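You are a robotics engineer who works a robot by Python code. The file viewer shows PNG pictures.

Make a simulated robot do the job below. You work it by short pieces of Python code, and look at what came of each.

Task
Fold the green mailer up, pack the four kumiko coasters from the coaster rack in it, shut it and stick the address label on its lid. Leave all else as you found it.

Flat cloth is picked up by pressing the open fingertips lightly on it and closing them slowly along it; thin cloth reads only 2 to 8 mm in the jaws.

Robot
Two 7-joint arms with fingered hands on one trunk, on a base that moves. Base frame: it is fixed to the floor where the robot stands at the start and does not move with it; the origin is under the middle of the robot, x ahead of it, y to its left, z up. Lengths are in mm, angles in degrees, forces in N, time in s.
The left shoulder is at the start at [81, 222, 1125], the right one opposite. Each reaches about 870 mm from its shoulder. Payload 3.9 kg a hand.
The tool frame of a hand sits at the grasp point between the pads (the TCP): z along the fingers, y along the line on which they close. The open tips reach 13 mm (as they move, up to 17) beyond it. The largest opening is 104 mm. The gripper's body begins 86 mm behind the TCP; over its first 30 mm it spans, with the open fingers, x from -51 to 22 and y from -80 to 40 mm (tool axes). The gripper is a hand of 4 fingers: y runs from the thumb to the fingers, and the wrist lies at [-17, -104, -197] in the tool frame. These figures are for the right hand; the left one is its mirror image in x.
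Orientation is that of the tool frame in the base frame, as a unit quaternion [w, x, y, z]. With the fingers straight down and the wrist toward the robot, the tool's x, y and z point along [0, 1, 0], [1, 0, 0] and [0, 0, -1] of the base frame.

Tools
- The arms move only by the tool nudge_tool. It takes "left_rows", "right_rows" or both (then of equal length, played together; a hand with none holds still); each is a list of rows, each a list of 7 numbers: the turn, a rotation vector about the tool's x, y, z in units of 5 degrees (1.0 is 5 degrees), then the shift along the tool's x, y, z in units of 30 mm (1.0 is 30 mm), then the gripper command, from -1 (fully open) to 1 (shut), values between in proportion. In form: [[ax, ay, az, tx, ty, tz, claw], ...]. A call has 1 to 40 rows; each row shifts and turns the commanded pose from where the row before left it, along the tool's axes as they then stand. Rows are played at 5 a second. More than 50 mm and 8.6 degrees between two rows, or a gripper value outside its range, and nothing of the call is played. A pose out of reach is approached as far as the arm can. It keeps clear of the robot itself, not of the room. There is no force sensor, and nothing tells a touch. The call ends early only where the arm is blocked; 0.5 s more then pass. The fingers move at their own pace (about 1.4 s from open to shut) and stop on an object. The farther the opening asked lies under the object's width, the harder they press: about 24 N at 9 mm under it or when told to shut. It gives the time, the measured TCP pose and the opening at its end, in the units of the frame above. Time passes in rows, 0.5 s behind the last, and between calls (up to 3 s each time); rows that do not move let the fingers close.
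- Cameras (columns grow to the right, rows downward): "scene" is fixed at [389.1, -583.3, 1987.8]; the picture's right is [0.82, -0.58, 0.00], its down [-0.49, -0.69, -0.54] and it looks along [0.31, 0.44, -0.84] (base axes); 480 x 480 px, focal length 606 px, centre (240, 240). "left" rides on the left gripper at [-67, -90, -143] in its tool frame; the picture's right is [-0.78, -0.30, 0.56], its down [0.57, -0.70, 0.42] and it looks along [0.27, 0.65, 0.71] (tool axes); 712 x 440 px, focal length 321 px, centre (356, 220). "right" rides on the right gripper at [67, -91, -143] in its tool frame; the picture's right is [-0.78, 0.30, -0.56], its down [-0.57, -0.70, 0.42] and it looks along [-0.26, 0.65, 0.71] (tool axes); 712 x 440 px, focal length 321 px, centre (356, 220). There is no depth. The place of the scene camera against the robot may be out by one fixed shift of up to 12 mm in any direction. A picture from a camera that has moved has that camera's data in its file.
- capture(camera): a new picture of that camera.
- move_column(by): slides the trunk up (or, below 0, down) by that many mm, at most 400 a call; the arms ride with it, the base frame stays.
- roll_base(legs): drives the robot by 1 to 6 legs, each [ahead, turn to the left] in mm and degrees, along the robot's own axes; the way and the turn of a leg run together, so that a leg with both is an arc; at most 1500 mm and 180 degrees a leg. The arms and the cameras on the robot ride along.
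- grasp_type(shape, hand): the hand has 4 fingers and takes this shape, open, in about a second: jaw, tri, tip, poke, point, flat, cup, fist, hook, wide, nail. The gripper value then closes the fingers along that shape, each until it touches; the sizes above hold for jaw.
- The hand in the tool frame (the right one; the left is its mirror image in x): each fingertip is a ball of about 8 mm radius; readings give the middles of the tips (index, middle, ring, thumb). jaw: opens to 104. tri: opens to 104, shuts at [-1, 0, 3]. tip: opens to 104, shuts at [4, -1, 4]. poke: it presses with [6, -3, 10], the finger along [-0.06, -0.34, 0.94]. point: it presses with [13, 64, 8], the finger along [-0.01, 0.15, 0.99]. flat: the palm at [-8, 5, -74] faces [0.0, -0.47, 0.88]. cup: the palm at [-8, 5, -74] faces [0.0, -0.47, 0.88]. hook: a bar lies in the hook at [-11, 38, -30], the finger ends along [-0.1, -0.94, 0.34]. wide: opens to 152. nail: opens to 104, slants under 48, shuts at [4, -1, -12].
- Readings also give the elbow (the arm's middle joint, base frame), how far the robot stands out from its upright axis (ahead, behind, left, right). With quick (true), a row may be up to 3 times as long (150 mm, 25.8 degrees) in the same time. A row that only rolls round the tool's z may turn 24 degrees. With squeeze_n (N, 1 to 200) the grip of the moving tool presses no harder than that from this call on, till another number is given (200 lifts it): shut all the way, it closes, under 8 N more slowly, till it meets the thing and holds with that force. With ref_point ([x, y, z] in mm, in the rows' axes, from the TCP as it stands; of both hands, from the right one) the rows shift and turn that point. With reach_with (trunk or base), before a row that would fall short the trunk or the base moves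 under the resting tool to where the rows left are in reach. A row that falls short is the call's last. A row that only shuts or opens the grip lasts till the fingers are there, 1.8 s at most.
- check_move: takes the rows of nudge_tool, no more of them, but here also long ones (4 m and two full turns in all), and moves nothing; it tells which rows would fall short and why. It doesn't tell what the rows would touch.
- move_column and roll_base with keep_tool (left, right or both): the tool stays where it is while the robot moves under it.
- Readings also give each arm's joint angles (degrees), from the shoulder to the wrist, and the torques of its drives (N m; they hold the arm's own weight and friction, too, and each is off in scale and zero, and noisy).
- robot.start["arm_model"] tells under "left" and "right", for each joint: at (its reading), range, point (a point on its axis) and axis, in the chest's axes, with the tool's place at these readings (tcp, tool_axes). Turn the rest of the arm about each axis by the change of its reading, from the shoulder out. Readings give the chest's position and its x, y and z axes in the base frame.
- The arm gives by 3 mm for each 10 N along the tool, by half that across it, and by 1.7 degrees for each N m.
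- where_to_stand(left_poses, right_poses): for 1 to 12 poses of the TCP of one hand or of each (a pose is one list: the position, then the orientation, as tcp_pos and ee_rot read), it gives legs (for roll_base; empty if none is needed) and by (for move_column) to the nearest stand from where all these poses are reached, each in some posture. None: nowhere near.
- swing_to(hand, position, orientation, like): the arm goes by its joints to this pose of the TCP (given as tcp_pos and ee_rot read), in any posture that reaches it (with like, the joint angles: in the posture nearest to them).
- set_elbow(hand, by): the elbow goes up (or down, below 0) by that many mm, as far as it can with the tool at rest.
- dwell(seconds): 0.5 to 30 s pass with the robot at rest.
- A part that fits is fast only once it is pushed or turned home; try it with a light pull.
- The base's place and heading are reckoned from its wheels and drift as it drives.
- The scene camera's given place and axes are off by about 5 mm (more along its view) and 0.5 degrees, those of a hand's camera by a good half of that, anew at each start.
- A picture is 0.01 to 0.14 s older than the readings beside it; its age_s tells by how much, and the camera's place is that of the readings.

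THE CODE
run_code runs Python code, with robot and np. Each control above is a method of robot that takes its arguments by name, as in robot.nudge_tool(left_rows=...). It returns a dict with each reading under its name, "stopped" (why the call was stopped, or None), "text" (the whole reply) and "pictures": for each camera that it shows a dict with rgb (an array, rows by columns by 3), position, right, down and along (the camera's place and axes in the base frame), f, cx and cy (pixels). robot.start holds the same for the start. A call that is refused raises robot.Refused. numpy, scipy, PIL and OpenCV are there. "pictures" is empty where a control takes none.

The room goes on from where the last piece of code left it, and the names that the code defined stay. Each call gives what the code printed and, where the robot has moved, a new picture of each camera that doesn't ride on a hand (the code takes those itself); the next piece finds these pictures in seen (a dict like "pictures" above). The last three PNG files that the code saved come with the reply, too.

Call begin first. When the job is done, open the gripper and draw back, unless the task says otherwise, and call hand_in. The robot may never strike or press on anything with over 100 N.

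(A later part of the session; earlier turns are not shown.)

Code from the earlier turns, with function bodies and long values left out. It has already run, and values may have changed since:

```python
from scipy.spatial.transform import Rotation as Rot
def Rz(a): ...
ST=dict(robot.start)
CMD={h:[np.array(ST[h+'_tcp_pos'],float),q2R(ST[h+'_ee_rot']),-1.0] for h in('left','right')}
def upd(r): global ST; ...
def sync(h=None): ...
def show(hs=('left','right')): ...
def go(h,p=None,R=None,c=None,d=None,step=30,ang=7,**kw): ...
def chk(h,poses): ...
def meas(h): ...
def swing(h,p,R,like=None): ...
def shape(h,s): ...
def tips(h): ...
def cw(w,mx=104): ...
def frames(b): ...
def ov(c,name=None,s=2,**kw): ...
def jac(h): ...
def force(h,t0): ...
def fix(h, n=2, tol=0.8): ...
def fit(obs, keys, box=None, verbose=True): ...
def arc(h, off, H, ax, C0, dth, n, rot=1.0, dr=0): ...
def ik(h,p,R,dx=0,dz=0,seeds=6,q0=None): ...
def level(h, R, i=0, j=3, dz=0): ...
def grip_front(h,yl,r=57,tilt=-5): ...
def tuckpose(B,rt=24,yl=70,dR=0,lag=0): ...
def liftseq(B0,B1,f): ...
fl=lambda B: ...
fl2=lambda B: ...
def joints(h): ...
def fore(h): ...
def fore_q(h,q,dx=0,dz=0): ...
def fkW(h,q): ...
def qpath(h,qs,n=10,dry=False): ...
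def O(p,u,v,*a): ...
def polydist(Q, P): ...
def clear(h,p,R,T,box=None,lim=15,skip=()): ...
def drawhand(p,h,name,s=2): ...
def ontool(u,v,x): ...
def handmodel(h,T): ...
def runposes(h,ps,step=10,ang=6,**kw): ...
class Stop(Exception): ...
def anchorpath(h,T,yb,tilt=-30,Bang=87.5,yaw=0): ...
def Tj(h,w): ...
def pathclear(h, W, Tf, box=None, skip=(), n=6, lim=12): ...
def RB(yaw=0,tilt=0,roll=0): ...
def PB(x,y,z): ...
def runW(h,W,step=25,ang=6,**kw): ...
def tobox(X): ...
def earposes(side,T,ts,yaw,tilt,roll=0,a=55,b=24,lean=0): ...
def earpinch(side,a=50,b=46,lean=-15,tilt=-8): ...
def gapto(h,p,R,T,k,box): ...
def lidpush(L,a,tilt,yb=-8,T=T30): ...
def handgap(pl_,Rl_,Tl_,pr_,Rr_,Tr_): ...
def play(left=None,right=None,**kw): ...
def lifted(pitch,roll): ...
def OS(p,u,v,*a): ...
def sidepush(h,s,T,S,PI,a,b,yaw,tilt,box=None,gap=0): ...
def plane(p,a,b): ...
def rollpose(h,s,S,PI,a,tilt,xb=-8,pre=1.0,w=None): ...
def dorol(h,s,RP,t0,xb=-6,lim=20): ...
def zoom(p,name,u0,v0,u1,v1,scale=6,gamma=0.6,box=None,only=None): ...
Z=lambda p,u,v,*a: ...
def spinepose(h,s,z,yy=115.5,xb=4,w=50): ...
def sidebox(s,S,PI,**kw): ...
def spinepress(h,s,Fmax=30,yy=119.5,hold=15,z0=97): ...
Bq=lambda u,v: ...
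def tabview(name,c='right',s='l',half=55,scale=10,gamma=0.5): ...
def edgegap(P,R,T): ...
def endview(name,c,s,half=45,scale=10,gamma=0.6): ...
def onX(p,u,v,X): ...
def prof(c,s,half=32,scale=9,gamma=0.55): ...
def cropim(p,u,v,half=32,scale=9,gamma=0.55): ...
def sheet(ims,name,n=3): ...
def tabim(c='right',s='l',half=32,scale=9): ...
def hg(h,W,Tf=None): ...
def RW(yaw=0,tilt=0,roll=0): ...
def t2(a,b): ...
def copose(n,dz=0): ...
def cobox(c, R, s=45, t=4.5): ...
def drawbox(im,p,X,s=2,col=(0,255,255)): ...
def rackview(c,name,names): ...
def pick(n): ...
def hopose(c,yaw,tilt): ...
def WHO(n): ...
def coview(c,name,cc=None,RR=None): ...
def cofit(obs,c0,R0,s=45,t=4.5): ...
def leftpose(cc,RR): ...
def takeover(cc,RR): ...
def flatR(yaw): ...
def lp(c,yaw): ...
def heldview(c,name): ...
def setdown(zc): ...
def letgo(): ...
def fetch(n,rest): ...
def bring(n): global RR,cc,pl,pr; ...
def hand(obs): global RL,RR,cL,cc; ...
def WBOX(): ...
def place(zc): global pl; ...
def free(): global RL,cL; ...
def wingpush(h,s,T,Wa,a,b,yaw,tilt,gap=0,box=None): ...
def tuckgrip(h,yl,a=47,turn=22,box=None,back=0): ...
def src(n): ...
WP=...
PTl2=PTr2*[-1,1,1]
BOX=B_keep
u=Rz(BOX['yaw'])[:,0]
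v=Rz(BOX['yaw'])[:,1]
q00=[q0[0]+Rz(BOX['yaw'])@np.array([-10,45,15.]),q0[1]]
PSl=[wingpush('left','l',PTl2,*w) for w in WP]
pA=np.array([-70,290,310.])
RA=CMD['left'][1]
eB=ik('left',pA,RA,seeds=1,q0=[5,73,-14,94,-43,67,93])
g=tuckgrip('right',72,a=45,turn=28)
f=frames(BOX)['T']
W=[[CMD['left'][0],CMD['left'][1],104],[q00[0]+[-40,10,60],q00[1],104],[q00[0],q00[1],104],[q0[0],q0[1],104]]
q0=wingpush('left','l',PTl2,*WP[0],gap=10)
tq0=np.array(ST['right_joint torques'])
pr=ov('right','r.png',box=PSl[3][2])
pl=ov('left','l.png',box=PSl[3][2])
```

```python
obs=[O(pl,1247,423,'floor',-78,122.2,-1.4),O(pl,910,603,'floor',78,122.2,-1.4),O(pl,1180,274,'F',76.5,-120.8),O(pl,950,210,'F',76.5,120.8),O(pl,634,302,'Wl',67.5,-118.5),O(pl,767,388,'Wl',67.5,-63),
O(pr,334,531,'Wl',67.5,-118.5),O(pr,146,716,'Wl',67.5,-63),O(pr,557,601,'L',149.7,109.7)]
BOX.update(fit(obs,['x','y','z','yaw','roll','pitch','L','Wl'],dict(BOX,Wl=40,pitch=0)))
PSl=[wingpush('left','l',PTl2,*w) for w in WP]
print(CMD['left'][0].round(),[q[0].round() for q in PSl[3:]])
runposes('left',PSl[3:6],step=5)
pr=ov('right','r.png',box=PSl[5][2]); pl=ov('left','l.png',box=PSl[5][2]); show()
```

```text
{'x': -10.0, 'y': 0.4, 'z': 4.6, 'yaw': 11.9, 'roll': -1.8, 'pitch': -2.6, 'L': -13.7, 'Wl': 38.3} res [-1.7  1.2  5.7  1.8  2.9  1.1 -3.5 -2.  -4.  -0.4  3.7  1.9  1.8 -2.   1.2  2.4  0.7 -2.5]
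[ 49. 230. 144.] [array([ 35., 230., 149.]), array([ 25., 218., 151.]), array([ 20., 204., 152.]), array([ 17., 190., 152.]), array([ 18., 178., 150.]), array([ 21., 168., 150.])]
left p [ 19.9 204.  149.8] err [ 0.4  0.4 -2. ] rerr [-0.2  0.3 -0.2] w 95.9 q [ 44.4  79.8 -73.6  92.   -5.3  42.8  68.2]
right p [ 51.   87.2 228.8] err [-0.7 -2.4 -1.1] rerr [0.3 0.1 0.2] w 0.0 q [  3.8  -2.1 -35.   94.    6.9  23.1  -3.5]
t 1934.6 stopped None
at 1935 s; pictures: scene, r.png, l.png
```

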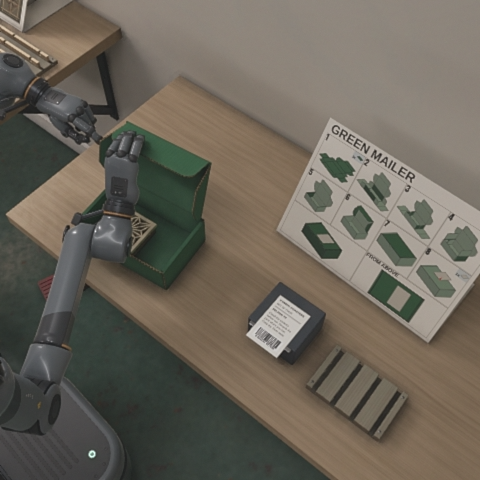

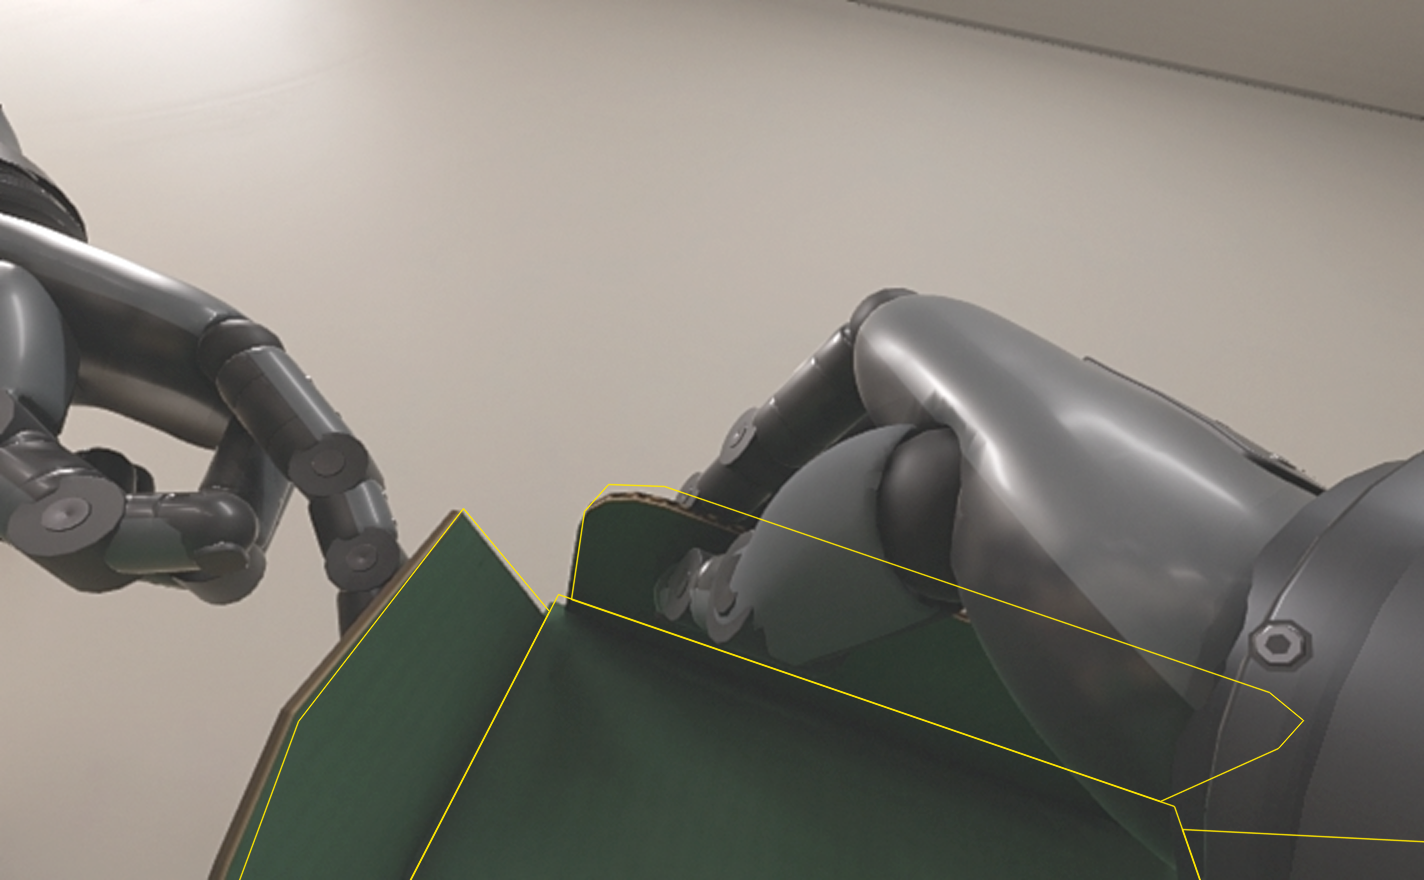

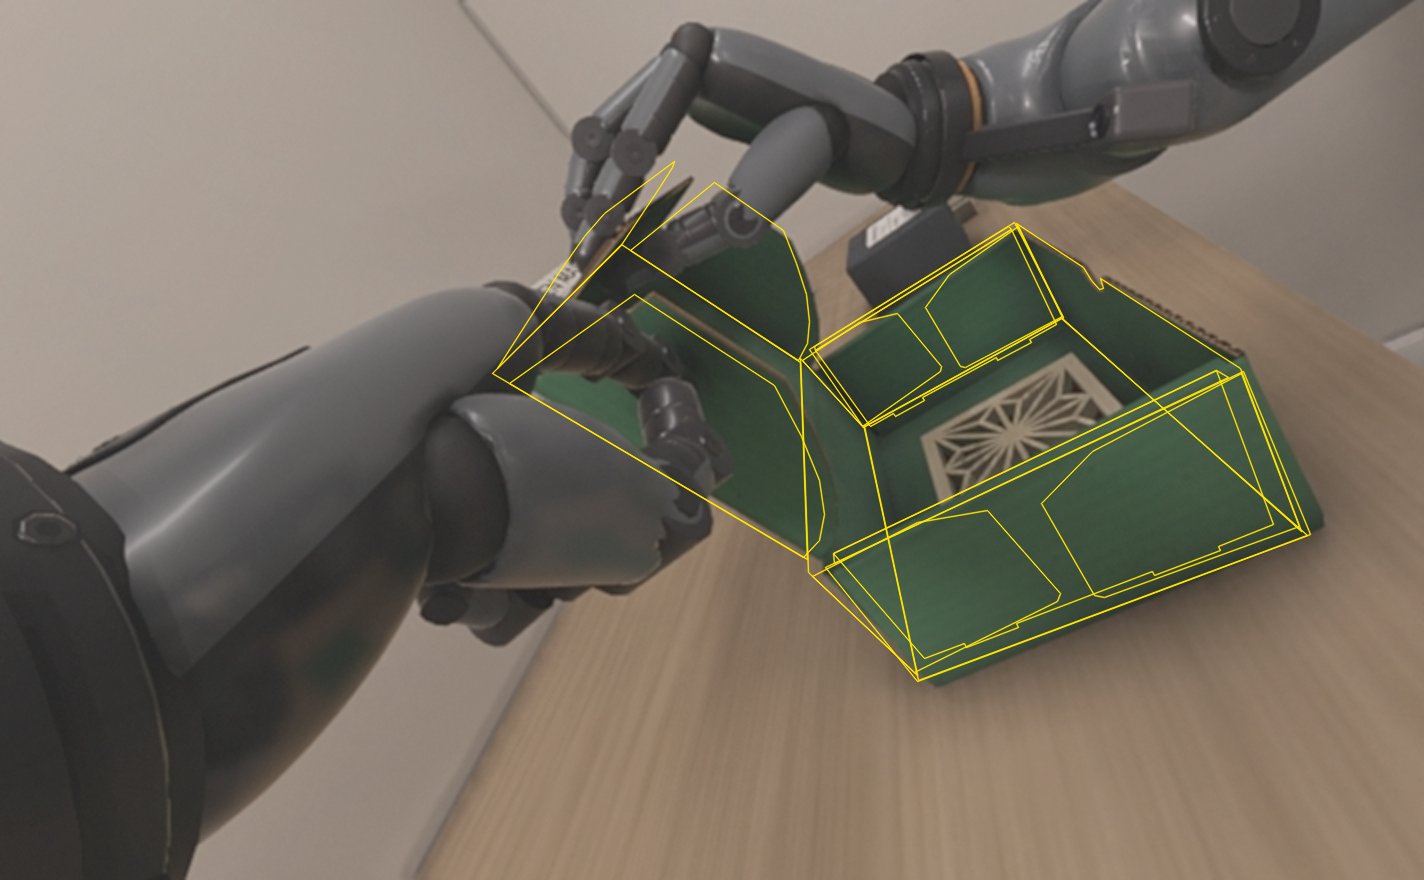

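```python
obs=[O(pl,1324,523,'floor',-78,122.2,-1.4),O(pl,938,686,'floor',78,122.2,-1.4),O(pl,1246,355,'F',76.5,-120.8),O(pl,1016,224,'F',76.5,120.8),O(pl,654,294,'Wl',67.5,-118.5),O(pl,786,379,'Wl',67.5,-63),
O(pr,457,511,'Wl',67.5,-118.5),O(pr,286,708,'Wl',67.5,-63),O(pr,554,601,'L',149.7,109.7)]
BOX.update(fit(obs,['x','y','z','yaw','roll','pitch','L','Wl'],dict(BOX,Wl=76)))
f=frames(BOX)['Wl']; print('tip in wing frame',((tips('left')[0]-f[:3,3])@f[:3,:3]).round(1))
PSl=[wingpush('left','l',PTl2,*w) for w in [(78,52,92,82,-30),(88,52,92,80,-32),(100,52,92,80,-34),(110,52,92,80,-34)]]
print(CMD['left'][0].round(),[q[0].round() for q in PSl]); print(hg('left',[[q[0],q[1],104] for q in PSl],lambda w:PTl2))
print(clear('right',*meas('right'),np.array(ST['right_fingertips']),box=dict(BOX,Wl=115),skip=('T',)))
runposes('left',PSl,step=5)
pr=ov('right','r.png',box=dict(BOX,Wl=112)); pl=ov('left','l.png',box=dict(BOX,Wl=112)); show()
```

```text
{'x': -12.2, 'y': -1.6, 'z': 3.1, 'yaw': 13.8, 'roll': -1.0, 'pitch': -1.8, 'L': -13.9, 'Wl': 72.6} res [ 1.8 -0.8 -2.4 -1.2  3.7 -0.9 -2.5  1.4 -6.1 -1.4 -0.6  0.9  0.7 -3.1 -0.3  5.7  0.7 -2. ]
tip in wing frame [ 49.1 -92.5 -10. ]
[ 20. 204. 152.] [array([ 13., 198., 152.]), array([ 12., 188., 151.]), array([ 13., 175., 150.]), array([ 16., 167., 150.])]
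[46, 36, 28]
{'Wl': (7, 'thumb')}
left p [ 15.3 165.9 150.2] err [-1.  -0.8  0.5] rerr [-0.5  0.3 -0.2] w 0.1 q [ 38.5  78.4 -68.7  99.2  -0.2  33.4  63.6]
right p [ 51.   87.1 229. ] err [-0.7 -2.5 -0.9] rerr [0.2 0.2 0.1] w 0.0 q [  3.8  -2.2 -35.   93.9   6.9  23.1  -3.6]
t 1937.1 stopped None
at 1937 s; pictures: scene, r.png, l.png
```

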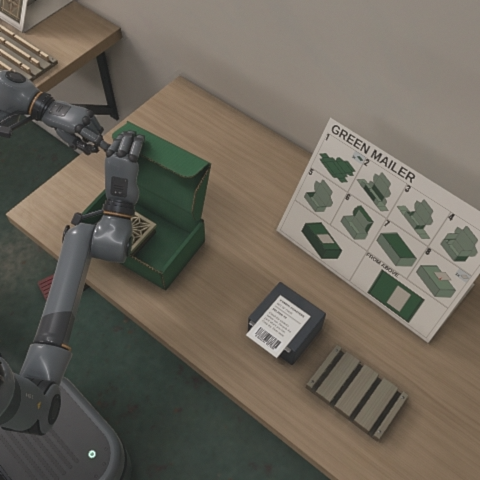

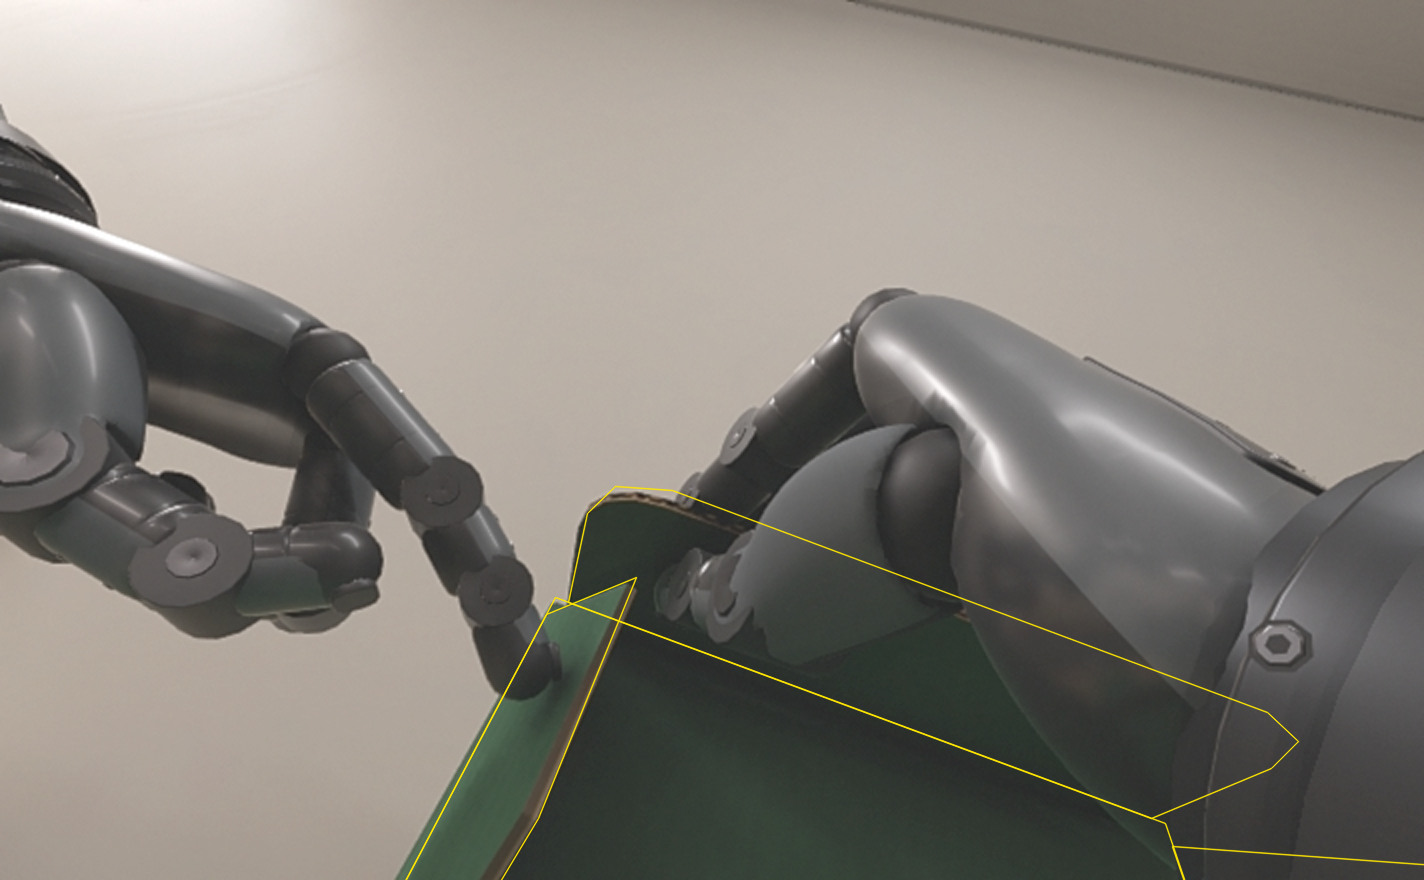

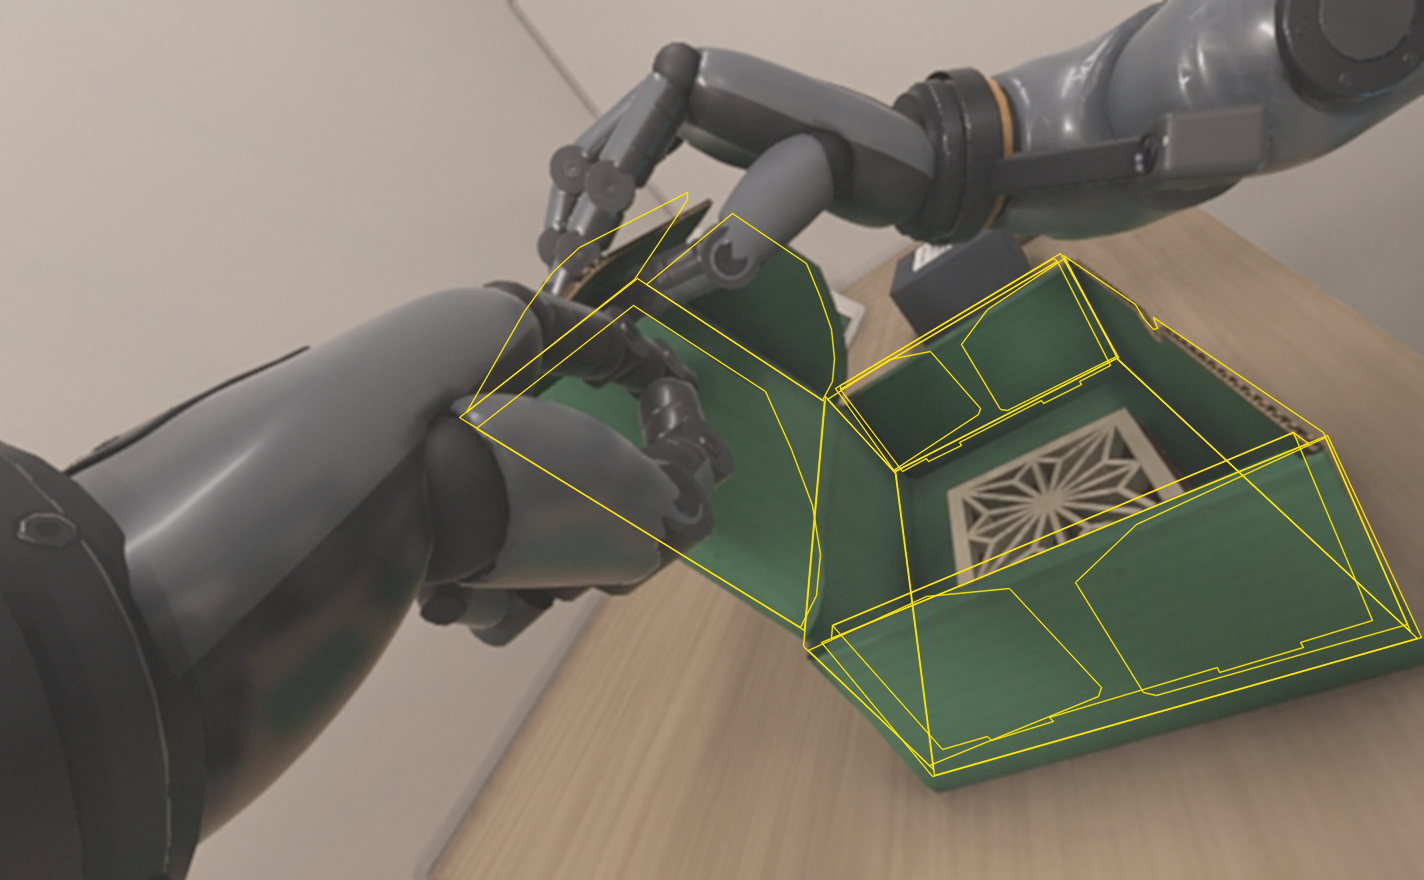

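```python
runposes('left',[wingpush('left','l',PTl2,112.5,52,92,80,-34)],step=3)
upd(robot.dwell(seconds=15))
runposes('left',[wingpush('left','l',PTl2,*w) for w in [(90,52,92,80,-32),(65,52,92,83,-29),(55,54,92,84,-28)]],step=8)
upd(robot.dwell(seconds=2))
pr=ov('right','r.png',box=dict(BOX,Wl=88)); pl=ov('left','l.png',box=dict(BOX,Wl=88)); show()
```

```text
left p [ 18.6 218.9 150. ] err [-1.3 -0.7  0.1] rerr [ 0.1 -0.1 -0.1] w 95.8 q [ 45.   81.3 -74.2  91.3  -7.1  43.8  69.5]
right p [ 51.1  87.3 229. ] err [-0.6 -2.3 -0.9] rerr [0.3 0.  0. ] w 0.0 q [  3.8  -2.3 -35.   93.9   6.9  23.1  -3.7]
t 1957.0 stopped None
at 1957 s; pictures: scene, r.png, l.png
```

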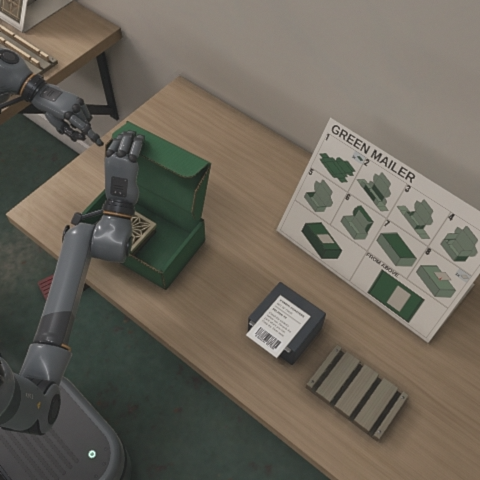

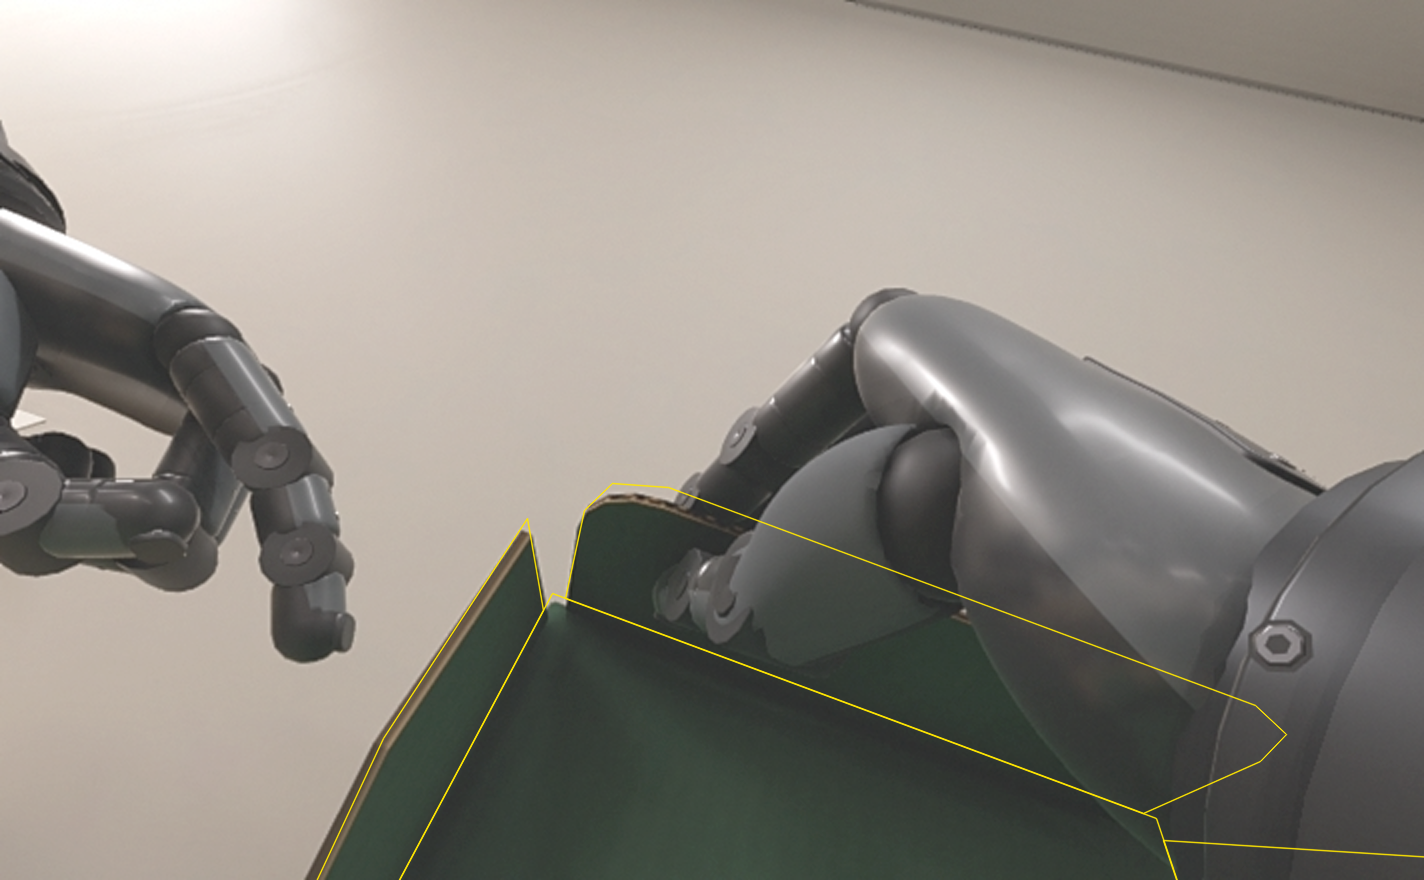

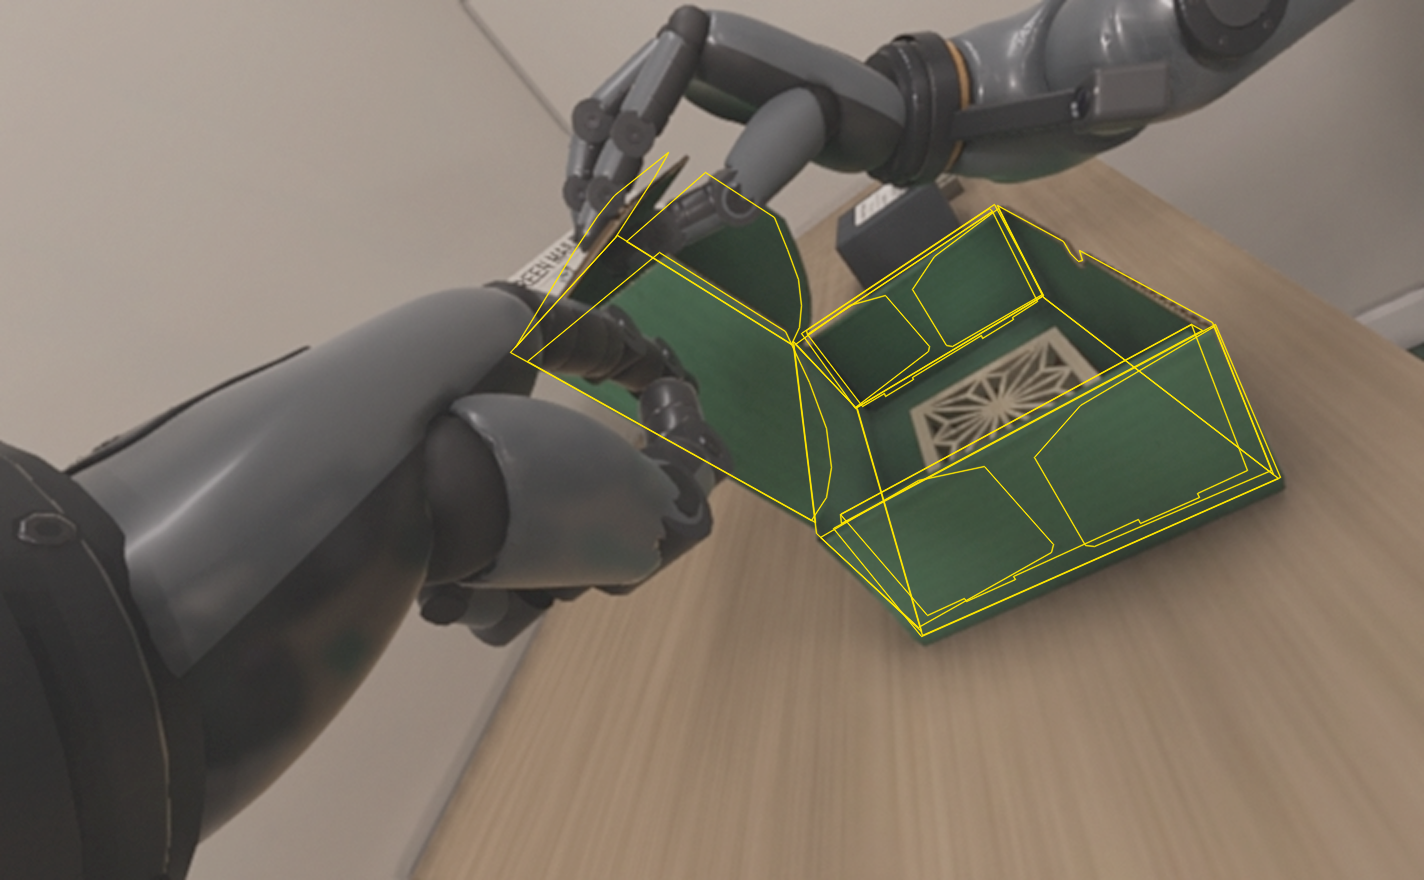

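```python
BOX['Wl']=88
go('left',p=CMD['left'][0]+np.array([-50,50,45.]),step=20)
C=np.array([BOX['x'],BOX['y'],0.])
A=arc('right',[0,0,0],C,[0,0,1],None,-19,10); d=np.array([-8.,0,0])
A=[[a[0]+d*(i+1)/len(A),a[1],a[2]] for i,a in enumerate(A)]
e=ik('right',A[-1][0],A[-1][1],seeds=1); print(A[-1][0].round(),e[0],e[1].round(),e[2])
print(hg('right',[[CMD['right'][0],CMD['right'][1],3],[A[-1][0],A[-1][1],3]]))
play(right=A)
BOX.update(yaw=BOX['yaw']-16,x=BOX['x']+4,z=-0.5,pitch=0,roll=0,L=-5)
go('right',c=cw(40)); upd(robot.dwell(seconds=1))
pr=ov('right','r.png'); pl=ov('left','l.png'); ps=ov('scene','s.png'); show()
```

```text
[ 70.  64. 230.] 0.0 [  6.   0. -38. 101.  56.  29. -59.] 23.3
[121]
left p [-28.7 269.1 195. ] err [ 1.4 -0.4  0.1] rerr [-0.  -0.  -0.2] w 95.8 q [ 39.9  96.3 -70.4 100.8  -2.4  49.   67. ]
right p [ 70.   60.8 228.9] err [ 0.1 -3.1 -1. ] rerr [0.2 0.1 0.2] w 36.8 q [ 13.3  11.7 -45.1 103.2  74.4  38.8 -67.2]
t 1964.7 stopped None
at 1965 s; pictures: scene, r.png, l.png, s.png
```

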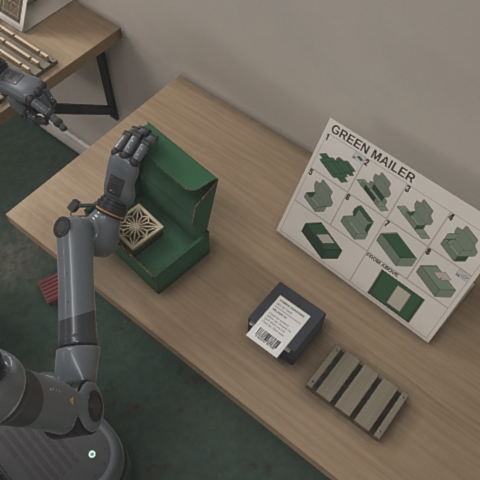

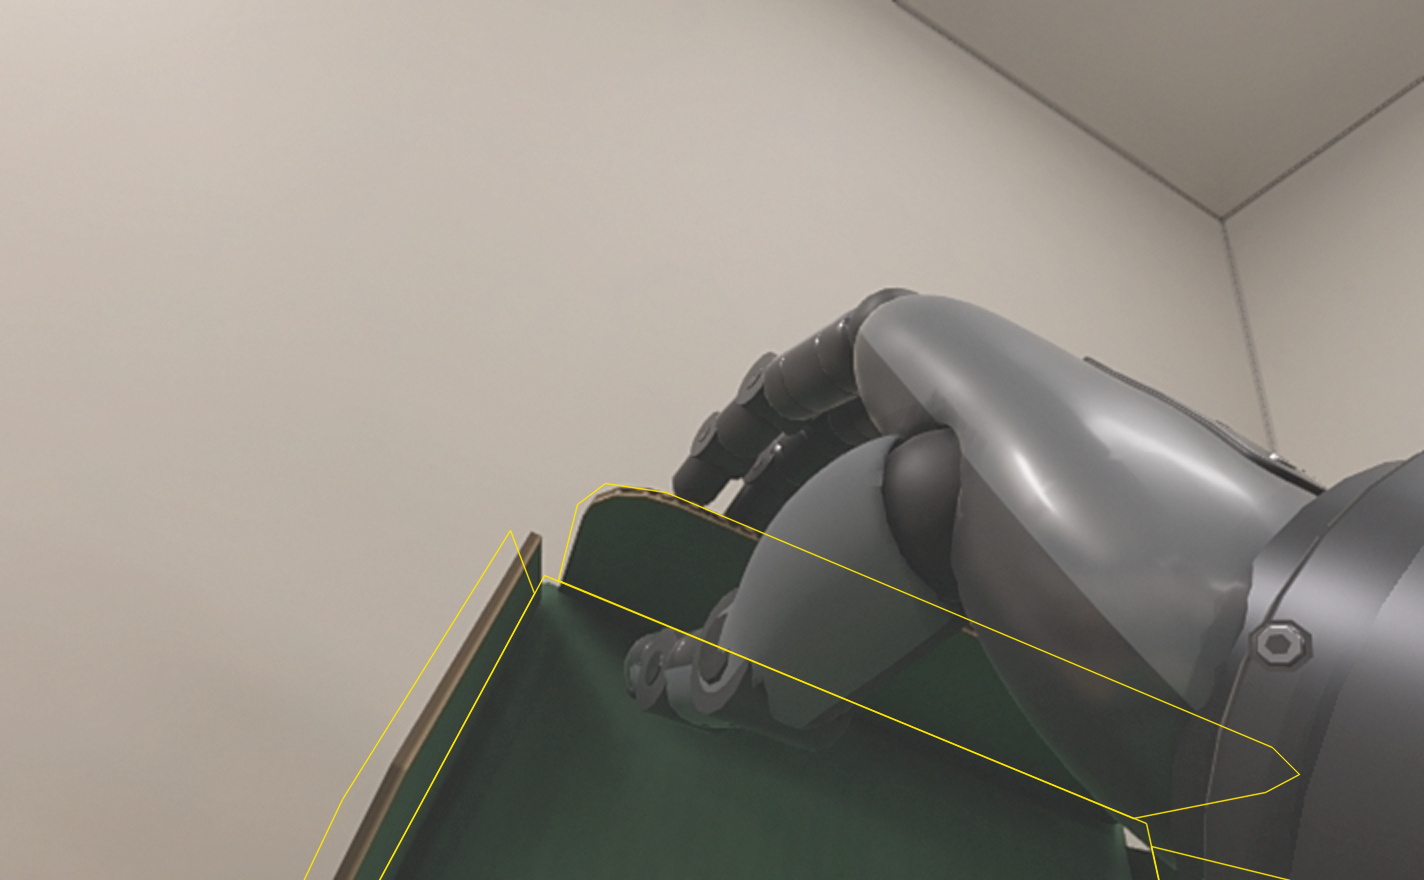

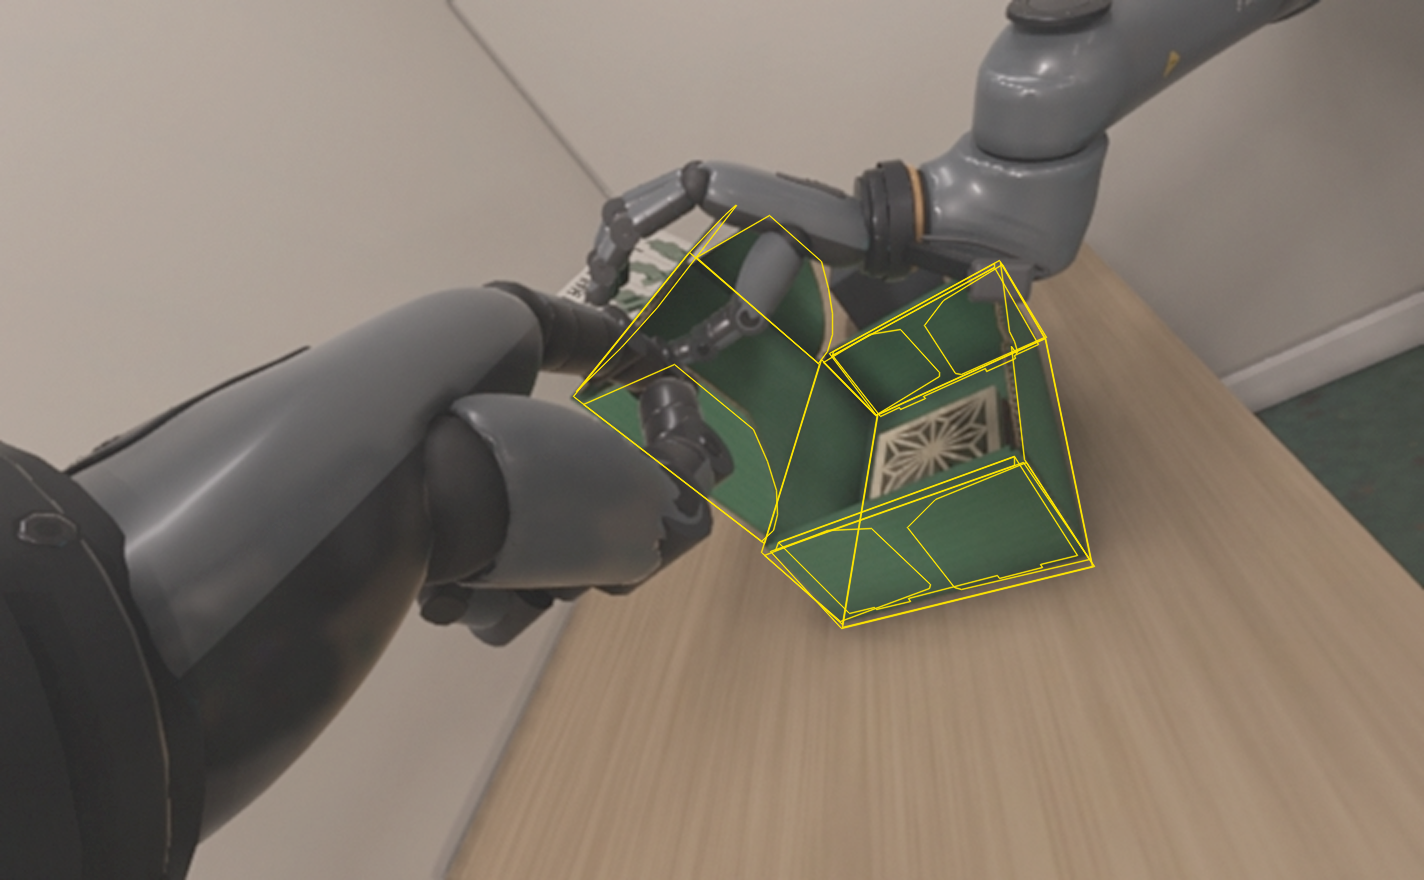

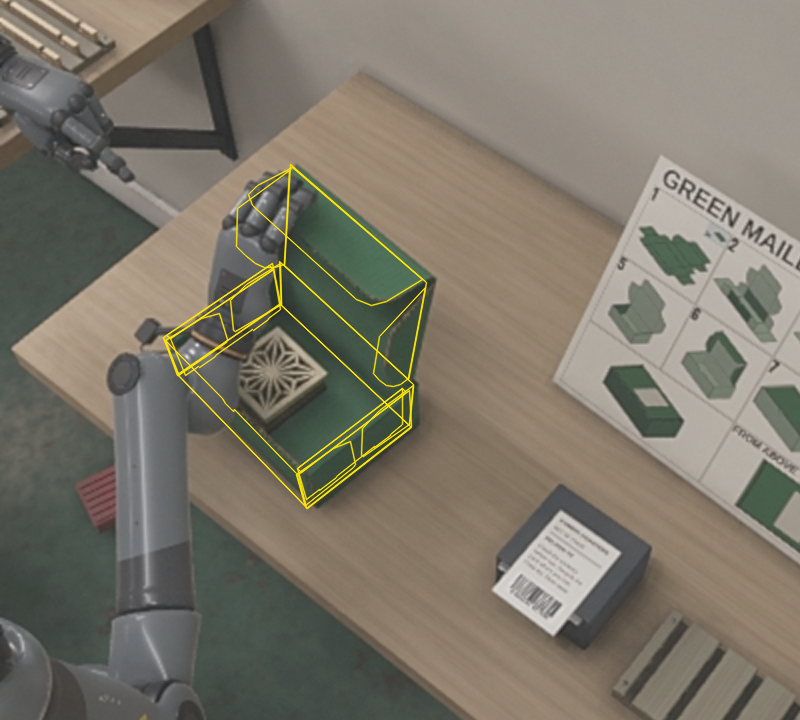

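```python
obs=[O(pl,1087,562,'floor',-78,122.2,-1.4),O(pl,845,624,'floor',78,122.2,-1.4),O(pl,1015,450,'F',76.5,-120.8),O(pl,575,394,'L',150.7,109.7,-1.4),O(pl,683,366,'Wl',67.5,-118.5),
O(pr,535,535,'Wl',67.5,-118.5),O(pr,395,768,'Wl',67.5,-63),O(pr,547,582,'L',149.7,109.7),O(pr,1122,827,'L',148.3,-109.7,1.4),OS(ps,435,281,'L',150.7,-109.7,-1.4),OS(ps,294,164,'L',150.7,109.7,-1.4),OS(ps,419,426,'floor',78,-122.2,-1.4),O(pr,605,494,'T',66,92)]
BOX.update(fit(obs,['x','y','yaw','L','Wl','T']))
u=Rz(BOX['yaw'])[:,0]; v=Rz(BOX['yaw'])[:,1]
def Rmid(a,b,t=0.5): return Rot.from_rotvec(Rot.from_matrix(b@a.T).as_rotvec()*t).as_matrix()@a
sync('right'); p0,R0_=CMD['right'][:2]; Rq=RB(84,-28)
WRr=[[p0,R0_,40],[p0-u*60+[0,0,8],R0_,40],[np.array([-5,-60,250.]),Rmid(R0_,Rq,0.2),40],[np.array([-10,-190,250.]),Rmid(R0_,Rq,0.6),40],[np.array([-15,-255,205.]),Rq,40]]
pathclear('right',WRr,lambda w:Tj('right',w)); r=chk('right',[[q[0],q[1],cw(40)] for q in WRr[1:]])
```

```text
{'x': -8.2, 'y': -2.0, 'yaw': -1.2, 'L': -8.4, 'Wl': 92.3, 'T': 97.6} res [ 7.1  2.1 -0.4  4.   7.2  4.5 -4.8  6.  -7.8 -1.9 -0.3  2.4 -4.7 11.3 -5.4  1.6 -0.2  2.2 -0.6 -2.6  0.6 -1.5 -2.5  0.2 10.1  4.7]
[ 10.  62. 237.] {} ik 0.0 30.0 fore [-218.   -1.  204.] elb [-421. -268.  137.]
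[ -5. -60. 250.] {} ik 0.0 10.5 fore [-209. -186.  263.] elb [-483. -370.  171.]
[ -10. -190.  250.] {} ik 0.0 21.9 fore [-166. -349.  262.] elb [-421. -509.  426.]
[ -15. -255.  205.] {} ik 0.0 49.5 fore [ -39. -463.  275.] elb [-356. -492.  402.]
every row is in reach
right fingertips at the last pose, as now bent (base frame): [[688.0, -68.0, 1016.0], [708.0, -67.0, 1016.0], [729.0, -68.0, 1019.0], [700.0, -118.0, 990.0]]
at 1965 s; pictures: scene
```

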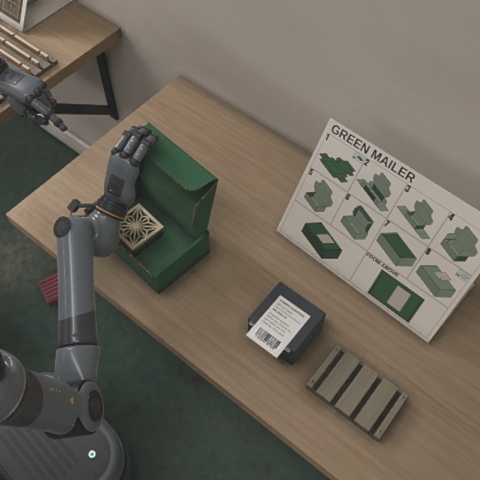

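```python
runW('right',WRr[1:2],step=15); runW('right',WRr[2:],step=25); shape('right','point'); sync()
pr=ov('right','r.png'); pl=ov('left','l.png'); ps=ov('scene','s.png'); show()
```

```text
left p [-28.8 269.  195. ] err [0. 0. 0.] rerr [0. 0. 0.] w 95.8 q [ 39.9  96.3 -70.4 100.8  -2.4  49.   67. ]
right p [ -13.8 -254.5  205.9] err [0. 0. 0.] rerr [0. 0. 0.] w 0.0 q [ 18.7  65.   -7.8  97.2 127.5 -76.1 -67.3]
t 1971.8 stopped None
at 1972 s; pictures: scene, r.png, l.png, s.png
```

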